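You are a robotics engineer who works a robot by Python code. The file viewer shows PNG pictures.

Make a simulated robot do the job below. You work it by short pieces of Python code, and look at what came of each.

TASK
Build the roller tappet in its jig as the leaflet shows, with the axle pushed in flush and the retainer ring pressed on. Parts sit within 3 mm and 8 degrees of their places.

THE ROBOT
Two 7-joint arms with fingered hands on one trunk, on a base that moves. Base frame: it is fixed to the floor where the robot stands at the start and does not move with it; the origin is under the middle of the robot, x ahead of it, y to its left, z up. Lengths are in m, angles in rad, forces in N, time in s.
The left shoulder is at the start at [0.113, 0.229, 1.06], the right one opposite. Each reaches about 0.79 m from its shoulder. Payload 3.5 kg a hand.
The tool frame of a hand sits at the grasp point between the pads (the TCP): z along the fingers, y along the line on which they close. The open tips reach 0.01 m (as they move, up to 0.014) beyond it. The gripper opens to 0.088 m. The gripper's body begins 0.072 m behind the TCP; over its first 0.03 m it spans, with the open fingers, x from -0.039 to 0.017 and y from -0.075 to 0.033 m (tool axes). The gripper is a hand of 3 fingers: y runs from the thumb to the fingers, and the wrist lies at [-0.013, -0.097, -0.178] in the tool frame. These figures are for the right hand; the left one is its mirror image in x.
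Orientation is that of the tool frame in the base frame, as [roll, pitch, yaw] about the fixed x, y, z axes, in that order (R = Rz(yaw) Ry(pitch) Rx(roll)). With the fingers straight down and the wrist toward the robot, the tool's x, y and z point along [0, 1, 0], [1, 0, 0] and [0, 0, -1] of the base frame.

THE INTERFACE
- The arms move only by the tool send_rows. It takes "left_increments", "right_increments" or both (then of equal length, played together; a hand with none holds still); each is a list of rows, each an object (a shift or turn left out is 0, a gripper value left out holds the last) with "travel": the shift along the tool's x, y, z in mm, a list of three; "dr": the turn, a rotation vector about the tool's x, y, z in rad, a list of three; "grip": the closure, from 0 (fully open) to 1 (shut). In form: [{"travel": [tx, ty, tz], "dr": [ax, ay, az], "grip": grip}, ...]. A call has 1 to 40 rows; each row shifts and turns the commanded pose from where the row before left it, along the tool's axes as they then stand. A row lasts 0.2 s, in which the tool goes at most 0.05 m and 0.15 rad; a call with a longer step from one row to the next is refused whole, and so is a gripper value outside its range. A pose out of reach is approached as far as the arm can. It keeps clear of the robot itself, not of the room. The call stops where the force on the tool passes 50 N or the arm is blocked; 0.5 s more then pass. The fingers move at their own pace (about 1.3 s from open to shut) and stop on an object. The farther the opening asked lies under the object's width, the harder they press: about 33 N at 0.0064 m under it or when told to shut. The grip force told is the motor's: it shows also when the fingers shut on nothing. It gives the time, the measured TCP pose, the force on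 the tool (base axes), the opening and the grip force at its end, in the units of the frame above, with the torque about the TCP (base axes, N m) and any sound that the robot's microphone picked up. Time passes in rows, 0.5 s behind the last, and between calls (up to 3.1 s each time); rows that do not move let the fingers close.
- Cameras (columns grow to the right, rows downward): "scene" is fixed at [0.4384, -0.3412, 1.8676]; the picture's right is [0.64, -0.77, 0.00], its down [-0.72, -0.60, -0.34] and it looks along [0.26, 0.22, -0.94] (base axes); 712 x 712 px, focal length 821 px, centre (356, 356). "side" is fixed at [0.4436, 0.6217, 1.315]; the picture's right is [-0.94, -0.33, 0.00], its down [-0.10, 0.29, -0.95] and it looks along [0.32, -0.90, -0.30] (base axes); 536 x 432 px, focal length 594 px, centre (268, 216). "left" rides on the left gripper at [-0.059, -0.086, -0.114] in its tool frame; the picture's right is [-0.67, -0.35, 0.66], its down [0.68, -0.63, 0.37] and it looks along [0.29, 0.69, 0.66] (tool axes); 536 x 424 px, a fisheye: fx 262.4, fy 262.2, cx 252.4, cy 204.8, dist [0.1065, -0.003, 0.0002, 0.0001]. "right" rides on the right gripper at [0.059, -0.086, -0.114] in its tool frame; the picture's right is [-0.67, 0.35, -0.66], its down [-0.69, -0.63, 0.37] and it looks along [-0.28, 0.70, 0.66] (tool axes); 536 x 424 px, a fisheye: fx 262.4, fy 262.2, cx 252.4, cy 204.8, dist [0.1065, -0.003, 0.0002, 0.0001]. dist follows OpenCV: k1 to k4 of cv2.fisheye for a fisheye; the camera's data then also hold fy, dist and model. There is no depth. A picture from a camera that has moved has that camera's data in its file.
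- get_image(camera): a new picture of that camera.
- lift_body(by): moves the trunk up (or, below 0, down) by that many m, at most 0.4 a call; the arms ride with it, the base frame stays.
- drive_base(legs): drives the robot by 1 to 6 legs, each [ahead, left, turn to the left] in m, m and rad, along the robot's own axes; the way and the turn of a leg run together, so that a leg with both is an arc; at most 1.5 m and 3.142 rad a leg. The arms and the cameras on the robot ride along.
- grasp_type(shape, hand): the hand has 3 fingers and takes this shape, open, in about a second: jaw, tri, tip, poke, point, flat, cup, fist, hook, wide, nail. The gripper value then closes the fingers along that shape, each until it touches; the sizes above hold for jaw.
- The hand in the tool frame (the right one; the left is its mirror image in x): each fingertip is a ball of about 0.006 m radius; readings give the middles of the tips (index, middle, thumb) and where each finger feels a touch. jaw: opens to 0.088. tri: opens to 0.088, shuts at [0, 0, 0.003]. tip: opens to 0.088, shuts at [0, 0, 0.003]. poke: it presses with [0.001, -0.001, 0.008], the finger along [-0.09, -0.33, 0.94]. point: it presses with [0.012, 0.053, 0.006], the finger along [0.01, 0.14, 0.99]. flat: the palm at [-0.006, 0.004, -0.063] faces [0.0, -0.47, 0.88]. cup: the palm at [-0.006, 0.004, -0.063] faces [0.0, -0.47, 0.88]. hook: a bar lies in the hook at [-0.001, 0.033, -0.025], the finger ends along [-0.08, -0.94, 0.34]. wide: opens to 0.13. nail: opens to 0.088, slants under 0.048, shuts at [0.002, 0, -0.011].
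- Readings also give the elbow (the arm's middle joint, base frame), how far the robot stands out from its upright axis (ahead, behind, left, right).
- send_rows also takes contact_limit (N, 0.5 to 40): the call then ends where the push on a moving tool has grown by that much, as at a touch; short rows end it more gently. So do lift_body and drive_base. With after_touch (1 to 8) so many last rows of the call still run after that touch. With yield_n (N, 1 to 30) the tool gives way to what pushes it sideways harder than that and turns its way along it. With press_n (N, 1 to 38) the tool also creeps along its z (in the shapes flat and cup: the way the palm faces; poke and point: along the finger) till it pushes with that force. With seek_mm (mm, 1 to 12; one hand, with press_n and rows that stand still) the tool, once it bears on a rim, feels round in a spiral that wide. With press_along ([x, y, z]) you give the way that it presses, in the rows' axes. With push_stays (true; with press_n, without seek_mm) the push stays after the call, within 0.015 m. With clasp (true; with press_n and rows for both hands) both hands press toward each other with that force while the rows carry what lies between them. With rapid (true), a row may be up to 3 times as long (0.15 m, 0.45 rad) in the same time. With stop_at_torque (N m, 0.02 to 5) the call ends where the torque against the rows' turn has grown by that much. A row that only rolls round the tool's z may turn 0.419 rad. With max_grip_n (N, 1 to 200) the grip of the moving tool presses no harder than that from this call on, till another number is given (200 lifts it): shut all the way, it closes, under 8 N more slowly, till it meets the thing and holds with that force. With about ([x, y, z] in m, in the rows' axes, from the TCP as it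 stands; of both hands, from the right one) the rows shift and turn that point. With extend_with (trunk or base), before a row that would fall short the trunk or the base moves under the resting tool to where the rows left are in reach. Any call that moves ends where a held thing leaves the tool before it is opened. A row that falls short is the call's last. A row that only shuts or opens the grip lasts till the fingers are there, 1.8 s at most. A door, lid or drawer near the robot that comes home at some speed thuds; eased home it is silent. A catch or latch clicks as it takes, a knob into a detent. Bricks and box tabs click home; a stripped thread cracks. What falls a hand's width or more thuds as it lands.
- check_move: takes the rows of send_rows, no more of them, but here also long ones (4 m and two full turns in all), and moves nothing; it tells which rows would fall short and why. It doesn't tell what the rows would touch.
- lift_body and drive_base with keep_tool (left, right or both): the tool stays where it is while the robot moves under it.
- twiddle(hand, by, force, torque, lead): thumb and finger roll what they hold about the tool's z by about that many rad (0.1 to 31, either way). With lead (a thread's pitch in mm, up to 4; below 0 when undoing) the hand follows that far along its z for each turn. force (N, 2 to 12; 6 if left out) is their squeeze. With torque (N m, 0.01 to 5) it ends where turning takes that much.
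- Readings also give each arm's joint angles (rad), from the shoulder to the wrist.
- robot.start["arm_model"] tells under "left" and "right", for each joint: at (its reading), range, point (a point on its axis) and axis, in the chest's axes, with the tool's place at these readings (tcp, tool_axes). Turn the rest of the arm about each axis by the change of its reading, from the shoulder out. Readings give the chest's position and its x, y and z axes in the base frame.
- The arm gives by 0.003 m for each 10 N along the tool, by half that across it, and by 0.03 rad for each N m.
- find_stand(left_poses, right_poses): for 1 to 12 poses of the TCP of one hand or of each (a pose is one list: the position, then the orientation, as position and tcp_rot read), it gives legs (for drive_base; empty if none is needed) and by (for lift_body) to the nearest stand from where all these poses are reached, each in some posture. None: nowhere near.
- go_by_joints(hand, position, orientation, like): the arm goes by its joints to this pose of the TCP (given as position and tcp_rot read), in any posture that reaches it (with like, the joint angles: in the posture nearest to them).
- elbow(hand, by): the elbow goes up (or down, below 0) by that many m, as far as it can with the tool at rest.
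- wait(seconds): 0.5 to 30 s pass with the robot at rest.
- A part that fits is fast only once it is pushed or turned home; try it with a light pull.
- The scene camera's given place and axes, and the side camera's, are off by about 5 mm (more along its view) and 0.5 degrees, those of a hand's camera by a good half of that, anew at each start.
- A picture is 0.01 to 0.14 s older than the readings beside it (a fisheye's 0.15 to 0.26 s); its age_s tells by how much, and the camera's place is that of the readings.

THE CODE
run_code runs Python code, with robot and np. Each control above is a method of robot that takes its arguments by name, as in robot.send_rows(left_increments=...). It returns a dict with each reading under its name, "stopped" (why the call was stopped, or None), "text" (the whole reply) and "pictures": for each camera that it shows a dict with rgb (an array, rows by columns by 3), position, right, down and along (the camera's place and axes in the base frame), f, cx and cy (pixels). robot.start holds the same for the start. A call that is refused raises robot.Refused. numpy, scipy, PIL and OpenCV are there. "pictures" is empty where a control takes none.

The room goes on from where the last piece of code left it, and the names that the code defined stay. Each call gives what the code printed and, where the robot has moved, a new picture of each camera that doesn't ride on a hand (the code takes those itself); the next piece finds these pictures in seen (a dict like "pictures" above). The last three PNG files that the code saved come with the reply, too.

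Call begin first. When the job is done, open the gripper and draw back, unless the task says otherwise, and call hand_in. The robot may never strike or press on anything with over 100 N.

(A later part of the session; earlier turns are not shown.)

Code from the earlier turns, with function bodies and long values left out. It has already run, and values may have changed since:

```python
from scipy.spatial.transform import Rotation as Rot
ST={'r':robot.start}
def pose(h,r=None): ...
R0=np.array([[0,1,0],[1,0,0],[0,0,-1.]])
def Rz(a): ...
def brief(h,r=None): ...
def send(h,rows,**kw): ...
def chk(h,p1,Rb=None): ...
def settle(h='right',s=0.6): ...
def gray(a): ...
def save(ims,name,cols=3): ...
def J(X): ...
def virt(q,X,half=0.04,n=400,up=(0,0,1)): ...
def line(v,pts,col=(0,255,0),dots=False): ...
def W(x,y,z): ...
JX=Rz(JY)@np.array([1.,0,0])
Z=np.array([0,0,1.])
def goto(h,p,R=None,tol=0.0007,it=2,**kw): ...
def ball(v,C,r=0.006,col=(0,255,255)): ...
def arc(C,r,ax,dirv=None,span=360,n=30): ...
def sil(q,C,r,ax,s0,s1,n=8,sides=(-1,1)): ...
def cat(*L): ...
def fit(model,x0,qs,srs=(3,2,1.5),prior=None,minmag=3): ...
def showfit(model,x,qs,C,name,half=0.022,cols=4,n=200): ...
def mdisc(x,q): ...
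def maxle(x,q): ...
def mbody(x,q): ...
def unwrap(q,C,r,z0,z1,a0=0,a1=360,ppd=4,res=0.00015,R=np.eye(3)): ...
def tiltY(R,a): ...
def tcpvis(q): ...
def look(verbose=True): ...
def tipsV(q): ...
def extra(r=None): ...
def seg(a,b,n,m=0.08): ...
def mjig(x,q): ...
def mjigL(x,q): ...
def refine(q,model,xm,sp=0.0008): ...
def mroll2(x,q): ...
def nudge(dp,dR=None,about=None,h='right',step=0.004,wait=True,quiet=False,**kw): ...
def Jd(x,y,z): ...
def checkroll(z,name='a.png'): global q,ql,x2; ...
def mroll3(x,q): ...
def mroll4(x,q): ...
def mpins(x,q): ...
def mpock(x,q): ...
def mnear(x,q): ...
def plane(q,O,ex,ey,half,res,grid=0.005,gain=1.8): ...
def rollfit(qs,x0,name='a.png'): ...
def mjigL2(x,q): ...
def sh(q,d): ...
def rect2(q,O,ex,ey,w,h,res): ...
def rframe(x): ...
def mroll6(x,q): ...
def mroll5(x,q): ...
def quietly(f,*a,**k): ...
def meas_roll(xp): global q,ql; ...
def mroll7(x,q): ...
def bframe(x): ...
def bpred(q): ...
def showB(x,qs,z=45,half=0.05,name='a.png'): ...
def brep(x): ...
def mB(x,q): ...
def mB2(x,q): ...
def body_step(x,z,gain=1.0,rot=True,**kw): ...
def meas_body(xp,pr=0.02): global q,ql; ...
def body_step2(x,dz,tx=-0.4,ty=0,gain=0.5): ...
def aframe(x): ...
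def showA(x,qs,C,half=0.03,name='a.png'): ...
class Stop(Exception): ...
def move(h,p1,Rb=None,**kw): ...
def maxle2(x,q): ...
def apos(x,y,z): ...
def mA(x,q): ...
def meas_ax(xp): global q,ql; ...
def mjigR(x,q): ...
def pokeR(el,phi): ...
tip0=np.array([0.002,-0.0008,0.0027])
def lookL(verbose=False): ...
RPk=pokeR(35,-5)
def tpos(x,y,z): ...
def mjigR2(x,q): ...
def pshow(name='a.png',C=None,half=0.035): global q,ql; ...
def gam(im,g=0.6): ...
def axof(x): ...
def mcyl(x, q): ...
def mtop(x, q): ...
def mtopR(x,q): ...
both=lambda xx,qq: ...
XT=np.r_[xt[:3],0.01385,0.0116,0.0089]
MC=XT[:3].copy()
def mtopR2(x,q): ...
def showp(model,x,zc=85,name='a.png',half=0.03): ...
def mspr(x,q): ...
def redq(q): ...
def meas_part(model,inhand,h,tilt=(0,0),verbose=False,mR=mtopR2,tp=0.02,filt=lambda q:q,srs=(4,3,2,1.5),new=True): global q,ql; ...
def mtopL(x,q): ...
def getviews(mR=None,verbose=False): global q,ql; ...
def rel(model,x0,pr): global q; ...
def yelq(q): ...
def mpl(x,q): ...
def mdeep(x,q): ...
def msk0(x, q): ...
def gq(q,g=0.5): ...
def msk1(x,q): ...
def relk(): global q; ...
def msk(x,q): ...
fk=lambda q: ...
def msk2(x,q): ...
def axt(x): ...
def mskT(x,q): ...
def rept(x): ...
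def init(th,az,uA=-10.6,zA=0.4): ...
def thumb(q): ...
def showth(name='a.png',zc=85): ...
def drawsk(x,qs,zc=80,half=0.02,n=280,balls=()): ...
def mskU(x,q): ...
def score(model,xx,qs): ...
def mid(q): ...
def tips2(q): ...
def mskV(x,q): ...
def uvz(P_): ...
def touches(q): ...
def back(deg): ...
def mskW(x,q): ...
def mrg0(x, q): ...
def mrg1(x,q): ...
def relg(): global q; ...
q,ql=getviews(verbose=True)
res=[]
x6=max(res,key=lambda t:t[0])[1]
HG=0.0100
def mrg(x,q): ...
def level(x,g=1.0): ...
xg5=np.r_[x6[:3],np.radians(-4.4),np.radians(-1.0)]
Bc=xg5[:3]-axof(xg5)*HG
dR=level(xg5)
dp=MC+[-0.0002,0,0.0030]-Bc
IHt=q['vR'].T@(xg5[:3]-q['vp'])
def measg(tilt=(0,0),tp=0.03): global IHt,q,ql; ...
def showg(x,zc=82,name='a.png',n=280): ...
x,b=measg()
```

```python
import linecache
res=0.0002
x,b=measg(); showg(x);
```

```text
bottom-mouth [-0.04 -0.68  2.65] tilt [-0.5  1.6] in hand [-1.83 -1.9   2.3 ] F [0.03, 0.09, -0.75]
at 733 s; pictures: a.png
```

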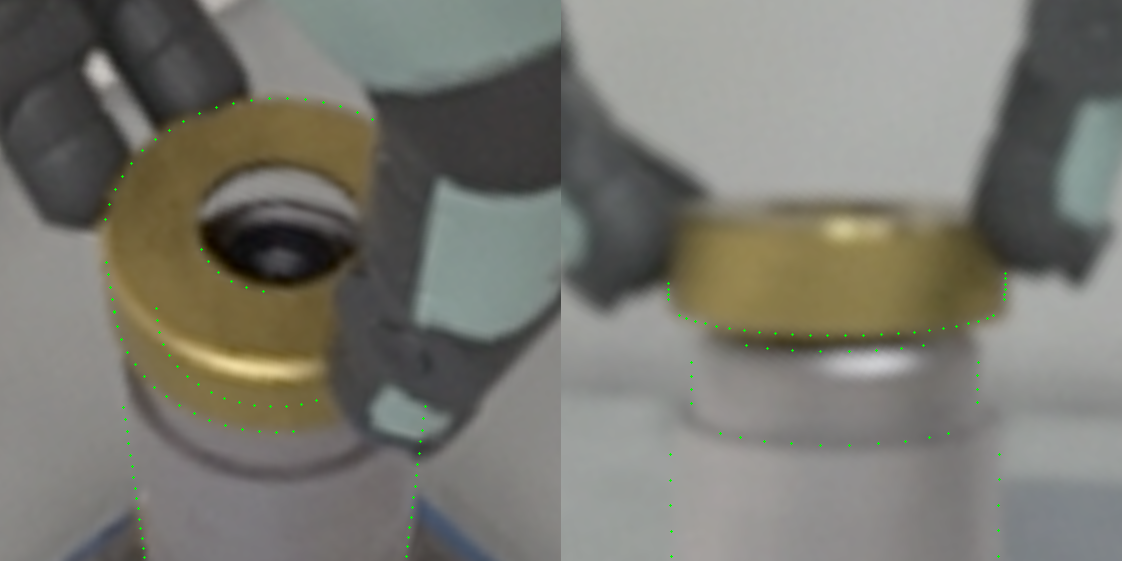

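```python
IHt=q['vR'].T@(x[:3]-q['vp'])
nudge(np.r_[-0.6*b[:2],-(b[2]-0.8)]/1000,step=0.001,contact_limit=2.5,quiet=True)
x,b=measg(tp=0.01)
if np.hypot(*b[:2])>0.6:
    nudge(np.r_[-0.6*b[:2],0]/1000,step=0.001,contact_limit=2.5,quiet=True)
    x,b=measg(tp=0.01)
ims=showg(x,name=None,n=250)
if np.hypot(*b[:2])<0.9:
    r=nudge(np.r_[-0.3*b[:2],-(b[2]+4)]/1000,step=0.0007,contact_limit=3); extra()
    x,b=measg()
    ims+=showg(x,name=None,n=250)
save(ims,'a.png',2)
```

```text
bottom-mouth [-0.3   0.63  1.39] tilt [-1.5  2.4] in hand [-1.04 -2.22  1.97] F [0.02, 0.4, -0.4]
bottom-mouth [ 0.07 -1.07  0.7 ] tilt [-1.2  0.1] in hand [-2.09 -1.84  2.43] F [0.16, 0.14, -0.16]
at 736 s; pictures: scene, side, a.png
```

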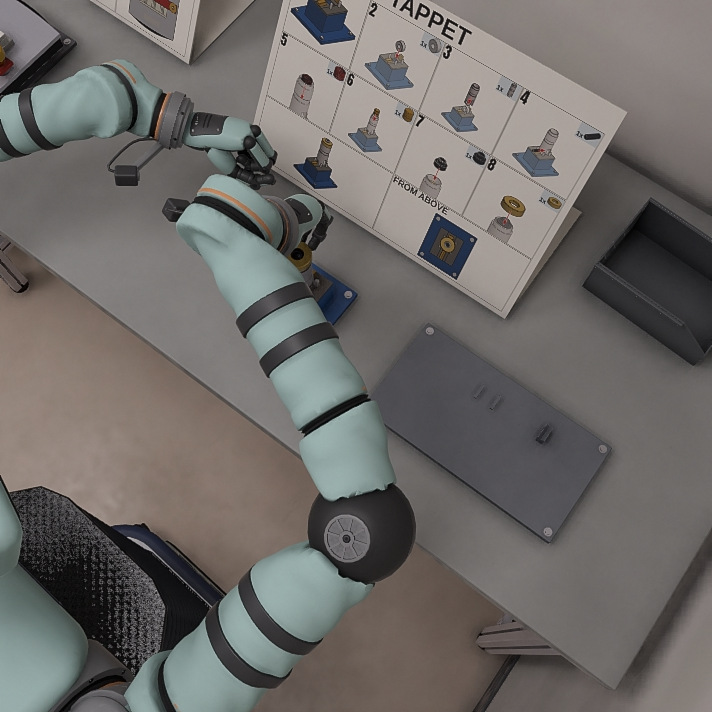

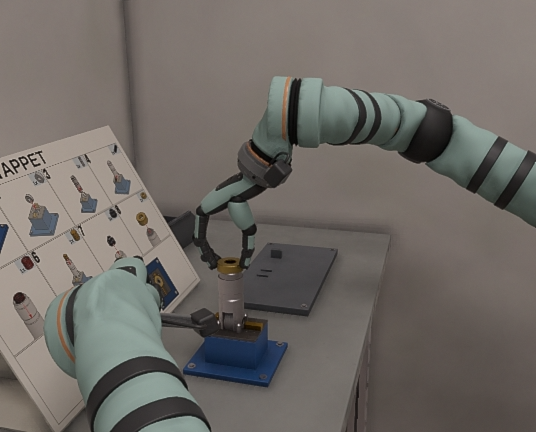

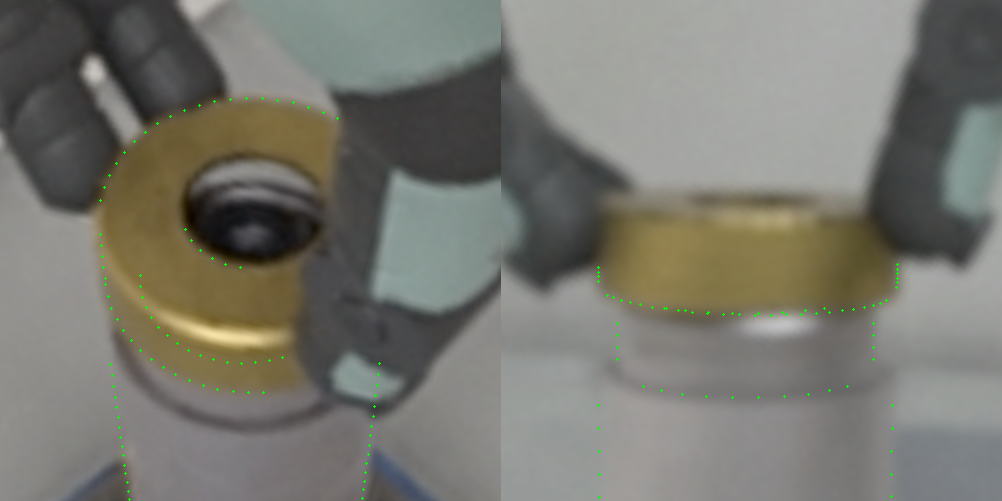

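```python
IHt=np.array([-0.00175,-0.00197,0.0022])
nudge([0,0.0007,0],step=0.001,quiet=True)
x,b=measg(tp=0.01); print('by mean in-hand',(q['vp']+q['vR']@IHt-MC)*1000)
r=nudge(np.r_[-0.2*b[:2],-(b[2]+4)]/1000,step=0.0007,contact_limit=3); extra()
x,b=measg()
showg(x,zc=80);
```

```text
bottom-mouth [-0.19  0.61  1.58] tilt [-1.   6.8] in hand [-0.36 -2.27  2.2 ] F [-0.17, 0.21, -0.33]
by mean in-hand [-0.0665  0.4117 11.4996]
STOP stopped in row 6 (right hand): the force on the tool changed by as much as was asked; the commanded pose now lies on the row's line, as far along as the tool got
right t 739.4 pos [ 0.7194 -0.0082  1.038 ] rot [-3.064, 0.016, 1.575] F [0.8, -0.6, 1.8] M [0.03, 0.02, -0.01] w 0.0175 gf 4.6 stop None
   meanF [0.87, 0.18, 1.9]
   right_mean force: [0.87, 0.18, 1.9]
   right_fingertips: [[0.0073, 0.0121, 0.0039], [-0.0086, 0.0141, 0.0029], [-0.0005, -0.0143, 0.0019]]
   right_touch: [[0.0054, 0.0085, 0.0043], [-0.0072, 0.0095, 0.0039], [0.0004, -0.0121, 0.0057]]
bottom-mouth [ 1.04 -0.86 -1.23] tilt [ 6.8 -4.3] in hand [-3.34 -0.6   2.9 ] F [0.87, 0.18, 1.9]
at 739 s; pictures: scene, side, a.png
```

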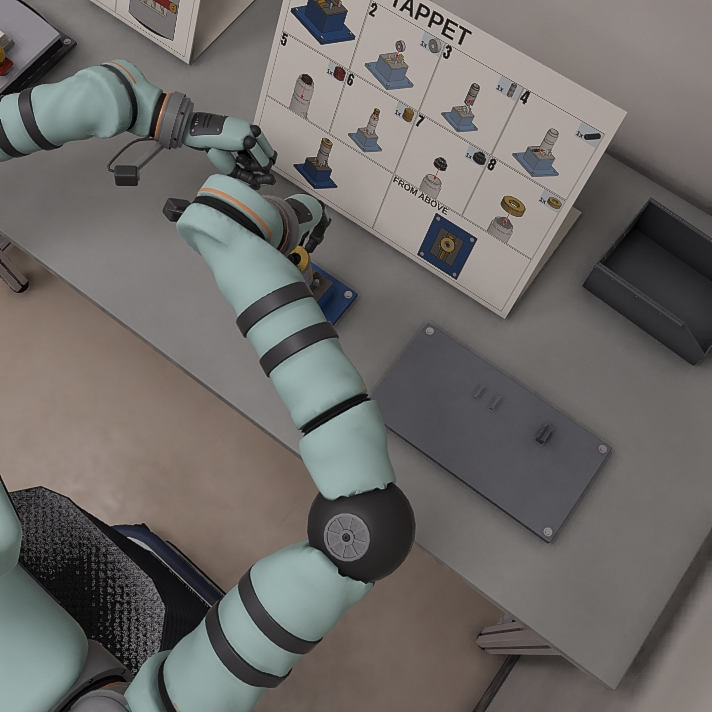

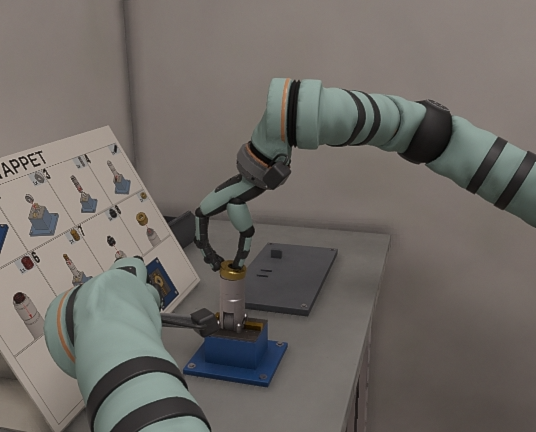

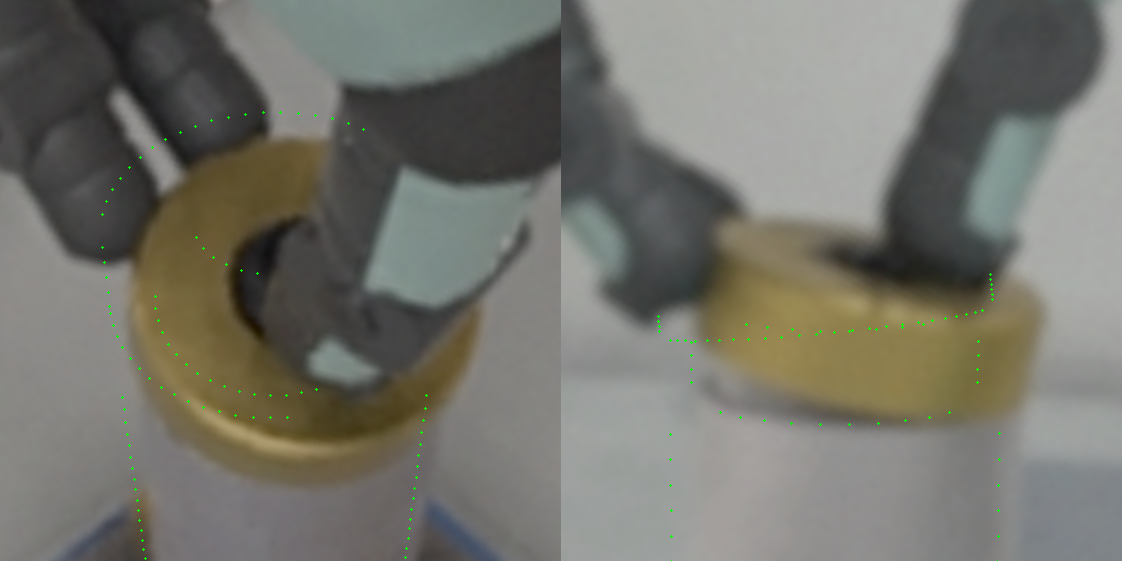

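```python
p,R=pose('right')
up=(R.T@np.array([0,0,1.5])).tolist()
r=send('right',[{'travel':up,'grip':0.62},{'travel':up,'grip':0.5},{'grip':0.46}]); print(r['stopped']); settle('right',0.8); brief('right'); extra()
q,ql=getviews(verbose=True)
ims=[]
for qq in (q,ql):
    v=virt(gq(qq,0.7),W(0,0,77),0.027,280); line(v,mtopR2(XT,qq)[0],(0,255,0),True); ims.append(v['rgb'])
save(ims,'a.png',2)
```

```text
None
right t 741.6 pos [ 0.7168 -0.0079  1.0414] rot [-3.068, 0.015, 1.576] F [-0.7, 0.6, -0.3] M [0.01, 0.02, 0.03] w 0.0473 gf 0.1 stop None
   right_mean force: [-0.15, -0.19, -0.01]
   right_fingertips: [[0.0071, 0.0294, 0.0028], [-0.0068, 0.0302, 0.0024], [0.0004, -0.0301, 0.0023]]
left shift mm [-0.14 -0.06  0.05] (np.float64(0.4860488474369049), np.float64(-0.18914012610912323), np.float32(0.9260089))
at 742 s; pictures: scene, side, a.png
```

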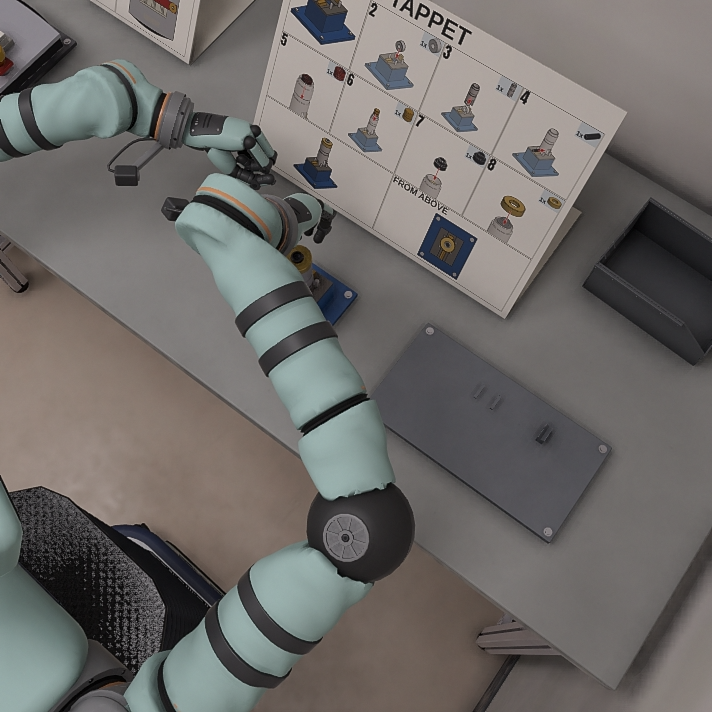

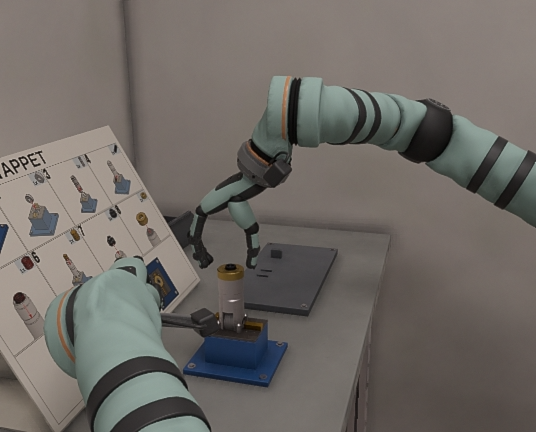

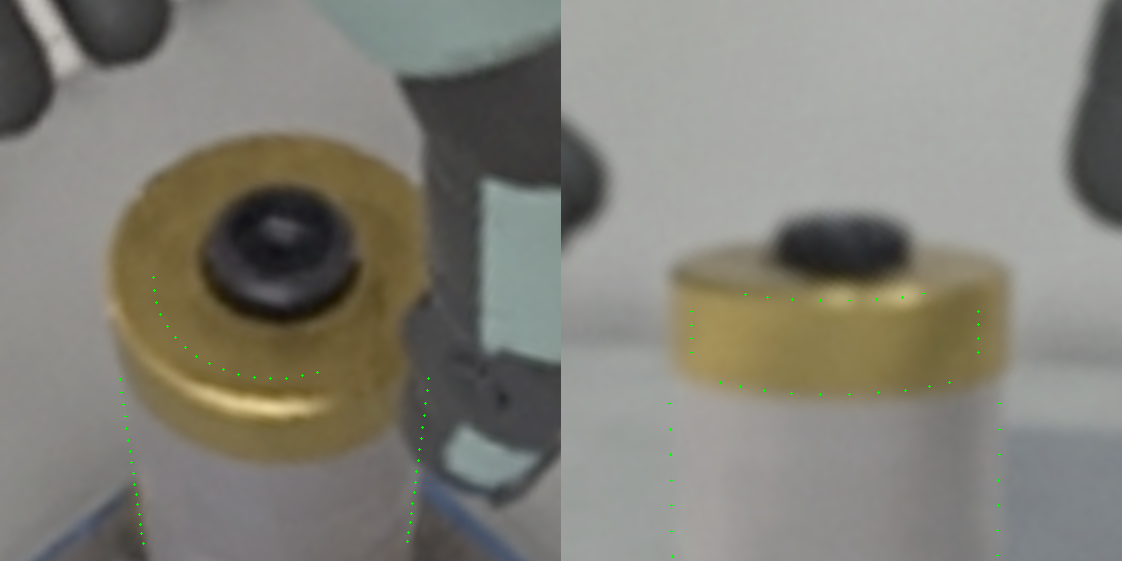

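```python
KNOWN=set(ST['r'].keys())|{'right_touch','left_touch'}
def upd(r):
    if 'right_position' in r: ST['r']=r
    for l in r['text'].split('\n'):
        k=l.split(':')[0]
        if (k not in KNOWN and not k.startswith('right joints') and not k.startswith('left joints')) or 'sound' in l or 'click' in l: print('  >>',l[:300])
    return r
nudge(Z*0.010,dR=R0@pose('right')[1].T,step=0.004,quiet=True)
r=send('right',[{'grip':0.85}],max_grip_n=200); settle('right',0.6); extra()
q,ql=getviews()
TC=np.array([-0.0002,-0.0003,0.0028])
nudge(MC+[-0.0003,0,0.012]-(q['vp']+q['vR']@TC),step=0.002,contact_limit=2)
q,ql=getviews(); print((tipsV(q)-MC)*1000)
ims=[]
for qq in (q,ql):
    v=virt(gq(qq,0.7),W(0,0,83),0.027,280)
    for t in tipsV(q): ball(v,t,0.0055)
    ims.append(v['rgb'])
save(ims,'a.png',2)
```

```text
right_mean force: [0.0, -0.53, 0.23]
   right_fingertips: [[0.0072, 0.0119, 0.0031], [-0.0074, 0.0114, 0.0028], [0.0002, -0.013, 0.0025]]
right t 747.4 pos [ 0.7165 -0.009   1.0427] rot [-3.133, -0.003, 1.574] F [0.3, -0.2, 0.0] M [0.0, 0.0, 0.0] w 0.0143 gf 0.0 stop None
   meanF [-0.06, -0.3, 0.28]
[[ 12.7834   7.4051  12.5354]
 [ 12.3354  -7.197   12.8181]
 [-12.0874   0.3179  13.3207]]
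at 747 s; pictures: scene, side, a.png
```

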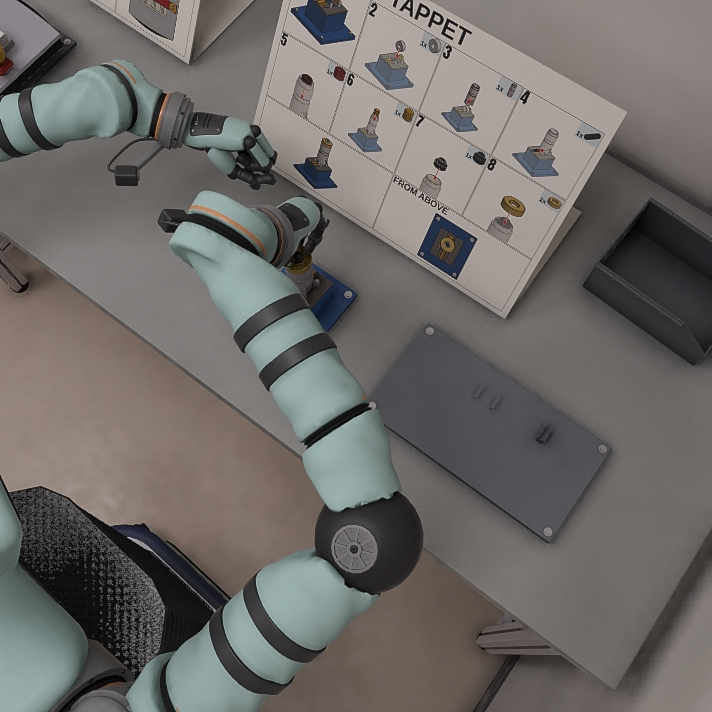

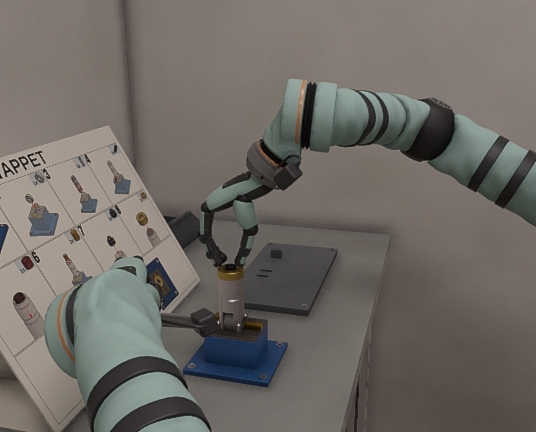

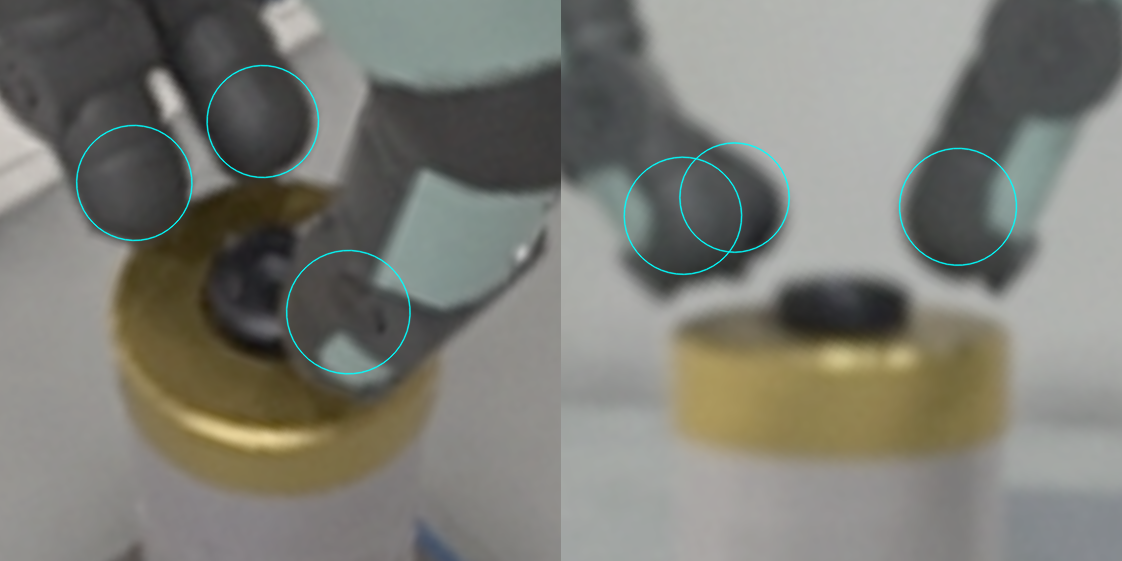

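```python
send('right',[{'grip':0.905}]); 
nudge([-0.0004,0,-0.001],step=0.001,quiet=True)
r=nudge([0,0,-0.005],step=0.0006,contact_limit=2.5); extra()
q,ql=getviews(); print((tipsV(q)-MC)*1000)
ims=[virt(gq(qq,0.7),W(0,0,80),0.027,250)['rgb'] for qq in (q,ql)]
r=send('right',[{}]*8,press_n=12); brief('right'); extra()
q,ql=getviews()
ims+=[virt(gq(qq,0.7),W(0,0,80),0.027,250)['rgb'] for qq in (q,ql)]
save(ims,'a.png',2)
```

```text
>> stopped in row 6 (right hand): the force on the tool changed by as much as was asked; the commanded pose now lies on the row's line, as far along as the tool got
STOP stopped in row 6 (right hand): the force on the tool changed by as much as was asked; the commanded pose now lies on the row's line, as far along as the tool got
right t 751.9 pos [ 0.7148 -0.0107  1.0398] rot [-3.134, -0.003, 1.574] F [0.8, 0.1, 1.2] M [-0.05, -0.03, 0.01] w 0.0083 gf 0.2 stop None
   meanF [0.07, 0.22, 1.74]
   right_mean force: [0.07, 0.22, 1.74]
   right_fingertips: [[0.0076, 0.0102, 0.004], [-0.0068, 0.0102, 0.0028], [0.0007, -0.0108, 0.0019]]
   right_touch: [[0.0042, 0.011, 0.0097], [-0.0079, 0.0086, 0.0094], [0.0014, -0.0123, 0.009]]
[[  9.5093   7.9633   8.3967]
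 [  9.5776  -6.4398   9.5617]
 [-11.4468   0.9716  10.6194]]
  >> heard: snap
right t 753.8 pos [ 0.7151 -0.0105  1.0404] rot [-3.139, -0.004, 1.575] F [1.9, 0.7, 12.0] M [0.04, 0.03, 0.01] w 0.0081 gf 0.0 stop None
   right_mean force: [1.37, 0.51, 10.83]
   right_fingertips: [[0.0072, 0.0111, 0.0036], [-0.0068, 0.0102, 0.0028], [-0.0004, -0.0101, 0.0029]]
   right_touch: [[0.0054, 0.012, 0.0105], [-0.0093, 0.0074, 0.0088], [0.0026, -0.0132, 0.0099]]
   heard: snap
at 754 s; pictures: scene, side, a.png
```

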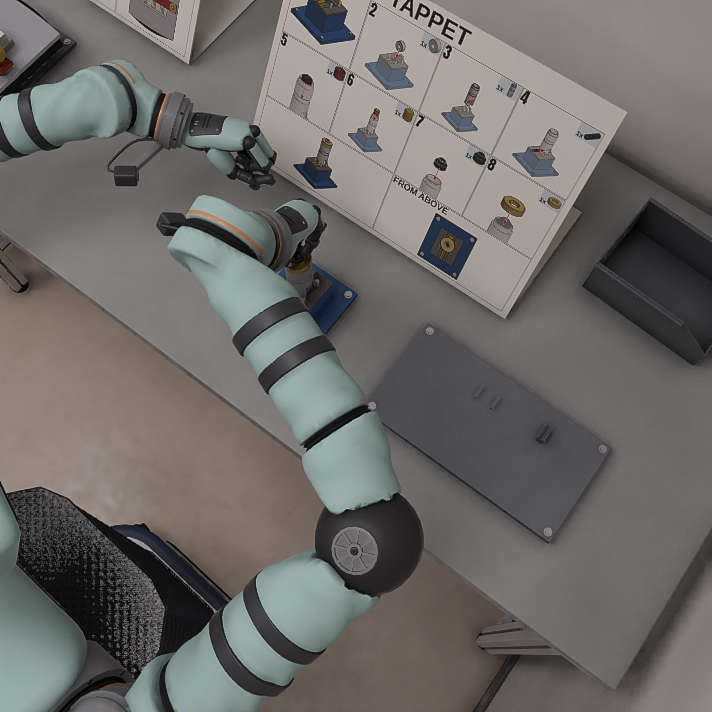

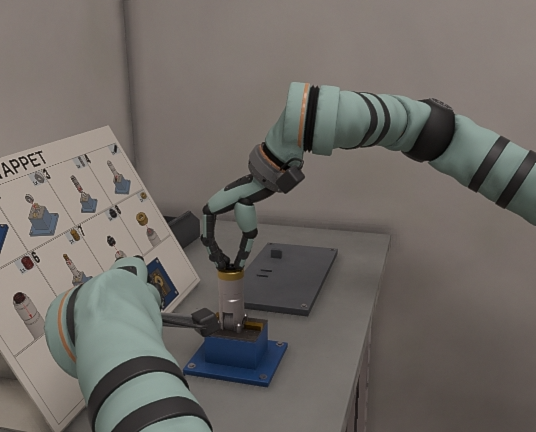

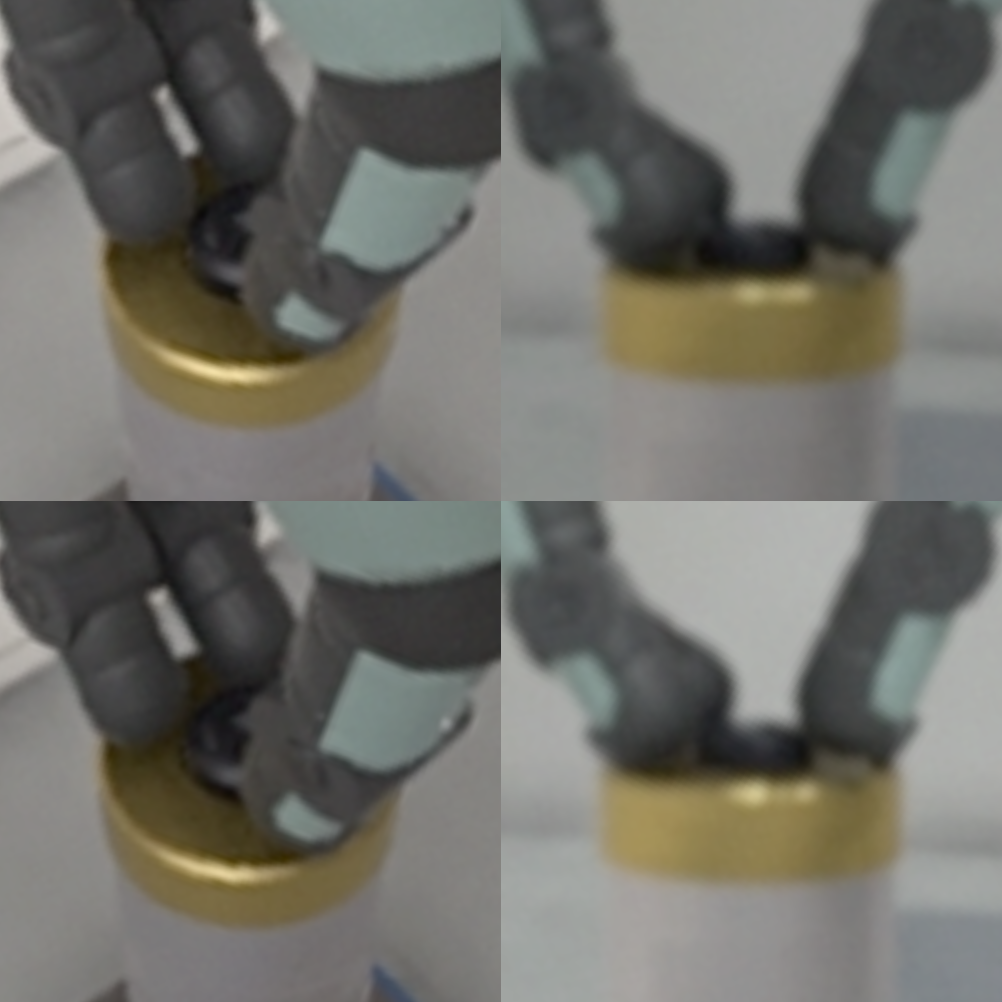

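```python
nudge(Z*0.006,step=0.001,quiet=True); nudge(Z*0.02,step=0.006)
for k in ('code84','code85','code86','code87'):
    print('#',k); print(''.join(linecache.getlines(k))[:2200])
q,ql=getviews(verbose=True)
save([virt(gq(qq,0.7),W(0,0,45),0.06,280)['rgb'] for qq in (q,ql)],'a.png',2)
```

```text
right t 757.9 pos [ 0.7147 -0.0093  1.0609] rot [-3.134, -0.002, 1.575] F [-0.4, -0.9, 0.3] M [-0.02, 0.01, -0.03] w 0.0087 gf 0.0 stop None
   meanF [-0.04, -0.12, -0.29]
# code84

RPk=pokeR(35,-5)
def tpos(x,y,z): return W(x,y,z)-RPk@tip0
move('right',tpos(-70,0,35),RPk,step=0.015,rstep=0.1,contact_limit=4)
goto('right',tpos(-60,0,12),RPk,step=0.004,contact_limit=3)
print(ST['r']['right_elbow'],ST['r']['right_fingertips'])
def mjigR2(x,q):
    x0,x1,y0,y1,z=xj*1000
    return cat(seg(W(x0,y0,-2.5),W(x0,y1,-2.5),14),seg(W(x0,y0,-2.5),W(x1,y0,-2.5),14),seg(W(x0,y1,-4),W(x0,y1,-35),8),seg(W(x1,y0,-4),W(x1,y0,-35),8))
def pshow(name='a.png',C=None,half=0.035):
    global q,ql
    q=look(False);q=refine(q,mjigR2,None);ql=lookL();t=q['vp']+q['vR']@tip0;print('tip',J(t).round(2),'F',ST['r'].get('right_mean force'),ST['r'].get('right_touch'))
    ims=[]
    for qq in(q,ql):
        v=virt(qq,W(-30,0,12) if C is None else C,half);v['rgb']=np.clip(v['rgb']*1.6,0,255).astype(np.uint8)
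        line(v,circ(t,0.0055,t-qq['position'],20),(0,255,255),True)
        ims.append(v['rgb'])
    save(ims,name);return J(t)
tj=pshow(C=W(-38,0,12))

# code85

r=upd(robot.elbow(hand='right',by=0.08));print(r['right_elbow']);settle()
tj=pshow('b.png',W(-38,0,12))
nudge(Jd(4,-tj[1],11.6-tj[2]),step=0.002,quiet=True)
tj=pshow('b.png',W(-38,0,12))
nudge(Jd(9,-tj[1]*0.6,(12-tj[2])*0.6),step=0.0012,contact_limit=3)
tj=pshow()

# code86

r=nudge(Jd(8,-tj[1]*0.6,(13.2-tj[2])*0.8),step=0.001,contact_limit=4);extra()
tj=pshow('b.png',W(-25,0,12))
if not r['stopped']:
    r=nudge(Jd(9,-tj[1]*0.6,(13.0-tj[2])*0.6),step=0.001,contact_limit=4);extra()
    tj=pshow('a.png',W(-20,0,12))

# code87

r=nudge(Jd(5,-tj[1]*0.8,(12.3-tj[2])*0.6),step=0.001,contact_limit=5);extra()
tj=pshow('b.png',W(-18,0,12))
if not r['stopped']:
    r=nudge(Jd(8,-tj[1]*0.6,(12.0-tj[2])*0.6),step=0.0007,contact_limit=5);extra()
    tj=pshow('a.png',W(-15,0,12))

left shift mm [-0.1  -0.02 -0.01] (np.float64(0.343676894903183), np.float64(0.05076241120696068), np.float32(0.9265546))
at 758 s; pictures: scene, side, a.png
```

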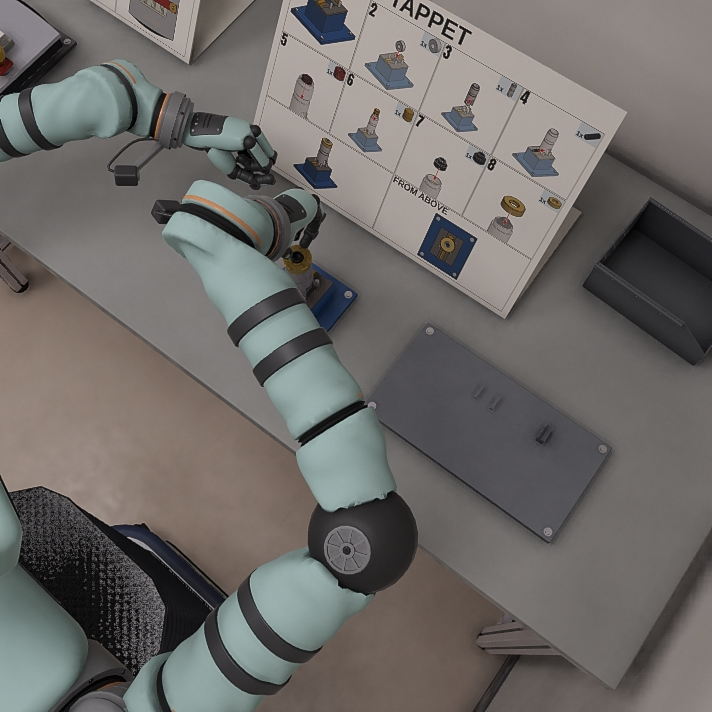

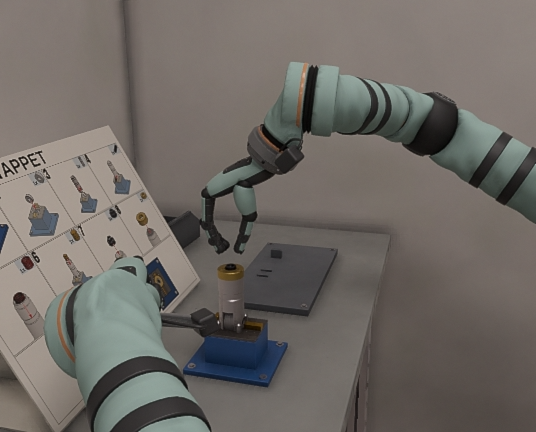

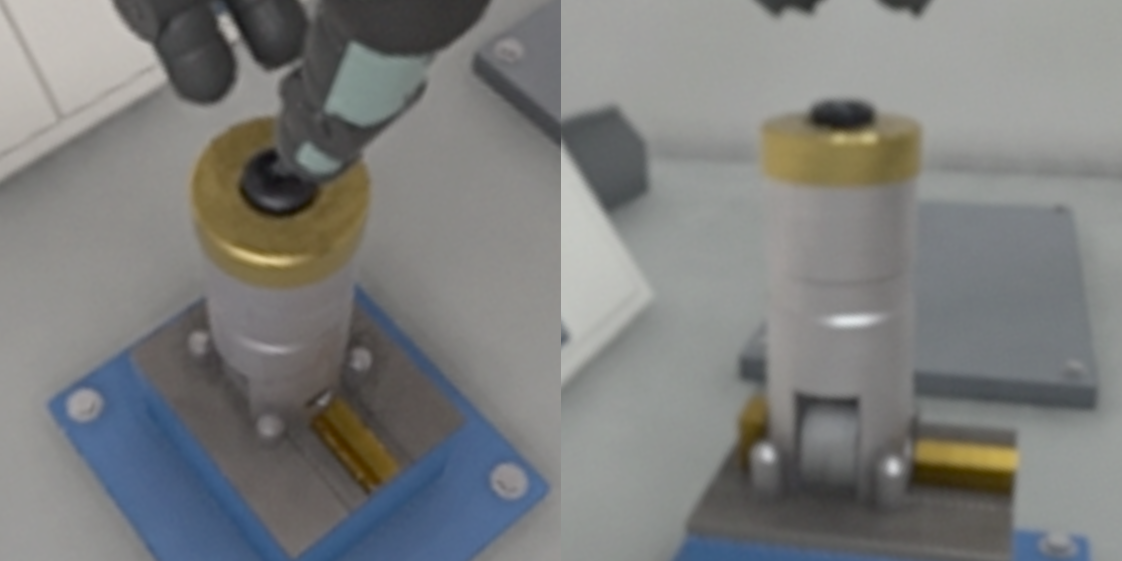

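```python
move('right',np.array([0.66,-0.10,1.09]),R0,step=0.02,quiet=True)
r=robot.grasp_type(shape='poke',hand='right'); upd(r)
print(chk('right',np.array([0.64,-0.06,1.06]),RPk))
move('right',np.array([0.64,-0.06,1.06]),RPk,step=0.02,rstep=0.12)
print(ST['r']['right_elbow'])
print(chk('right',tpos(-70,0,35),RPk))
move('right',tpos(-70,0,35),RPk,step=0.012,rstep=0.1,contact_limit=4)
print(ST['r']['right_elbow'],ST['r']['right_fingertips'],tip0)
```

```text
every row is in reach
right fingertips at the last pose, as now bent (base frame): [[0.643, -0.054, 1.059], [0.62, -0.077, 1.085], [0.611, -0.068, 1.071]]
right t 765.3 pos [ 0.6412 -0.0606  1.0604] rot [2.496, 0.829, 2.827] F [-0.5, -0.5, -0.6] M [0.03, -0.01, 0.01] w 0.0001 gf 0.0 stop None
[0.4138, -0.478, 1.0866]
every row is in reach
right fingertips at the last pose, as now bent (base frame): [[0.646, -0.013, 0.986], [0.622, -0.034, 1.014], [0.617, -0.03, 1.001]]
right t 769.1 pos [ 0.6453 -0.0145  0.9865] rot [2.497, 0.827, 2.827] F [0.6, -0.1, -0.3] M [0.04, -0.01, -0.02] w 0.0001 gf 0.2 stop None
[0.4541, -0.4434, 1.0084] [[0.0023, 0.002, 0.0027], [-0.0084, -0.0037, -0.0388], [0.0055, -0.003, -0.0345]] [ 0.002  -0.0008  0.0027]
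at 769 s; pictures: scene, side
```

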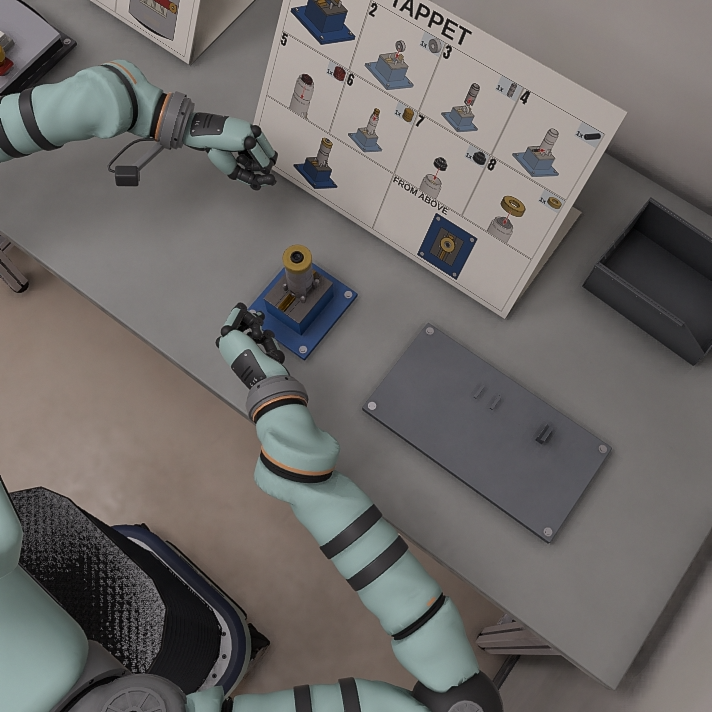

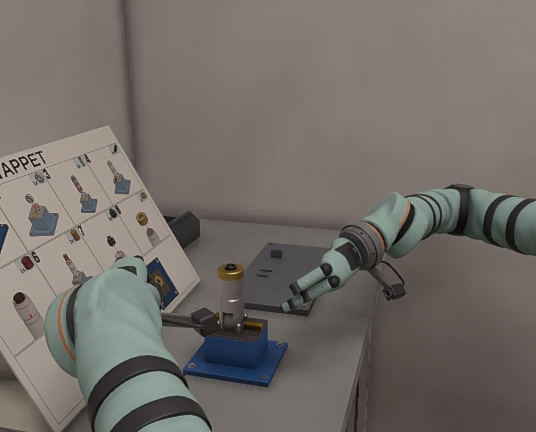

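```python
def pshow2(name='a.png',C=None,half=0.028,n=280):
    global q,ql
    q,ql=getviews();t=q['vp']+q['vR']@tip0;print('tip',J(t).round(2),'F',ST['r'].get('right_mean force'),ST['r'].get('right_touch'))
    ims=[]
    for qq in(q,ql):
        v=virt(gq(qq,0.6),W(-22,0,13) if C is None else C,half,n); ball(v,t,0.0055); ims.append(v['rgb'])
    if name: save(ims,name,2)
    return J(t),ims
goto('right',tpos(-45,0,18),RPk,step=0.004,contact_limit=3)
tj,_=pshow2(None)
nudge(Jd(-32-tj[0],-tj[1],13.0-tj[2]),step=0.002,contact_limit=2.5)
tj,_=pshow2()
```

```text
right t 773.9 pos [ 0.6709 -0.0157  0.9726] rot [2.488, 0.826, 2.822] F [-0.3, -1.1, 0.2] M [0.01, 0.02, 0.02] w 0.0001 gf 0.0 stop None
tip [-45.36   0.11  18.76] F [0.15, 0.13, 0.2] None
right t 776.5 pos [ 0.6844 -0.0142  0.9663] rot [2.488, 0.826, 2.822] F [0.6, -0.8, -0.6] M [0.02, -0.03, -0.04] w 0.0001 gf 0.0 stop None
   meanF [-0.26, 0.23, 0.07]
tip [-30.4   -0.13  13.3 ] F [-0.26, 0.23, 0.07] None
at 776 s; pictures: scene, side, a.png
```

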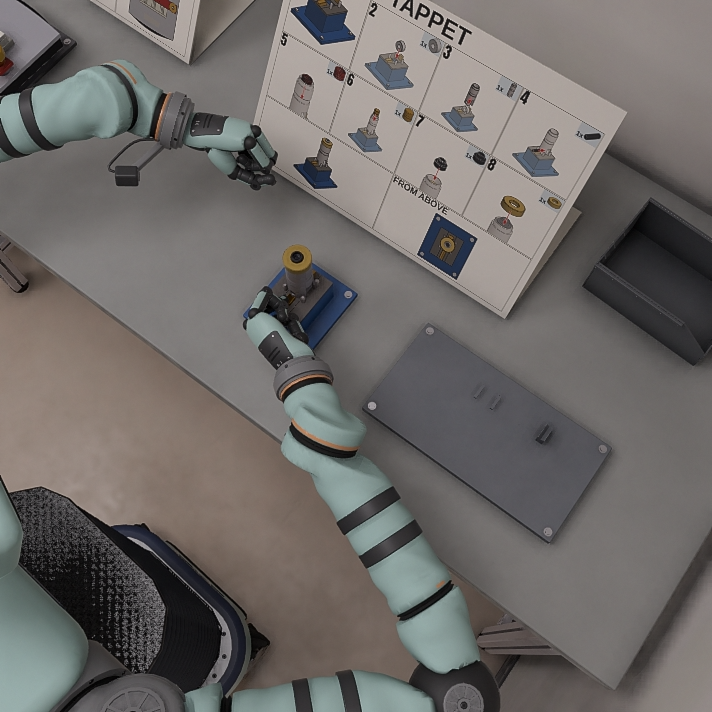

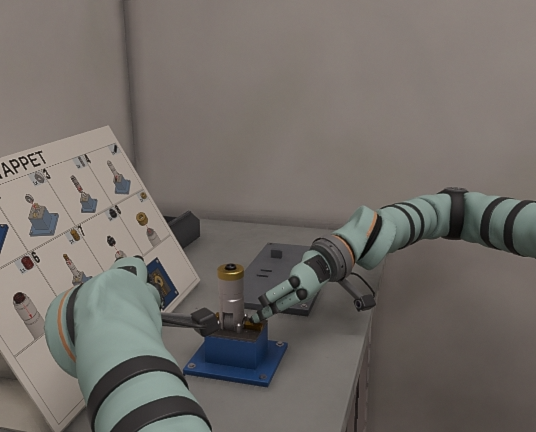

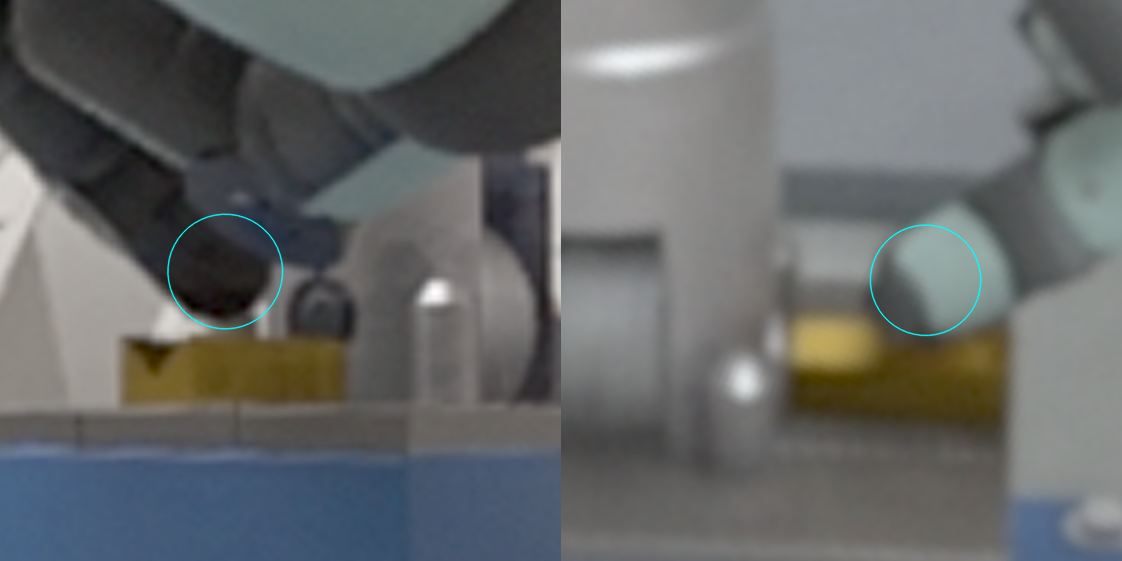

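```python
qA=q
nudge(Jd(5,-tj[1],11.5-tj[2]),step=0.001,contact_limit=2.5)
tj,_=pshow2(None)
r=nudge(Jd(7,-tj[1]*0.6,(11.4-tj[2])*0.6),step=0.0007,contact_limit=3); extra()
tj,ims=pshow2(None,n=250)
p,R=pose('right')
r=send('right',[{}]*7,press_n=8,press_along=(R.T@JX).tolist()); brief('right'); extra()
tj,im2=pshow2(None,n=250)
save(ims+im2,'a.png',2)
```

```text
right t 778.6 pos [ 0.6898 -0.0128  0.9639] rot [2.488, 0.826, 2.822] F [-0.7, 0.7, -0.5] M [0.01, 0.0, 0.0] w 0.0001 gf 0.0 stop None
   meanF [0.05, -0.05, -0.15]
tip [-26.17   0.39  11.9 ] F [0.05, -0.05, -0.15] None
  >> stopped in row 11 (right hand): the force on the tool changed by as much as was asked; the commanded pose now lies on the row's line, as far along as the tool got
STOP stopped in row 11 (right hand): the force on the tool changed by as much as was asked; the commanded pose now lies on the row's line, as far along as the tool got
right t 782.1 pos [ 0.6952 -0.0131  0.9644] rot [2.488, 0.826, 2.822] F [-2.7, 0.4, -1.2] M [-0.02, 0.01, 0.01] w 0.0001 gf 0.1 stop None
   meanF [-0.8, 0.41, -1.02]
   right_mean force: [-0.8, 0.41, -1.02]
   right_fingertips: [[0.0018, 0.0001, 0.0023], [-0.0084, -0.0037, -0.0388], [0.0055, -0.003, -0.0345]]
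   right_touch: [[-0.0029, 0.0034, 0.0061], -, -]
tip [-21.03  -0.14  11.41] F [-0.8, 0.41, -1.02] [[-0.0029, 0.0034, 0.0061], None, None]
right t 784.1 pos [ 0.695  -0.013   0.9646] rot [2.491, 0.827, 2.827] F [-6.5, 1.6, -1.7] M [-0.02, 0.01, 0.03] w 0.0001 gf 0.1 stop None
   right_mean force: [-5.64, 0.08, -1.7]
   right_fingertips: [[0.0021, 0.0008, 0.0034], [-0.0084, -0.0037, -0.0388], [0.0055, -0.003, -0.0345]]
   right_touch: [[-0.0017, 0.0029, 0.0063], -, -]
tip [-20.29  -0.26  11.96] F [-5.64, 0.08, -1.7] [[-0.0017, 0.0029, 0.0063], None, None]
at 784 s; pictures: scene, side, a.png
```

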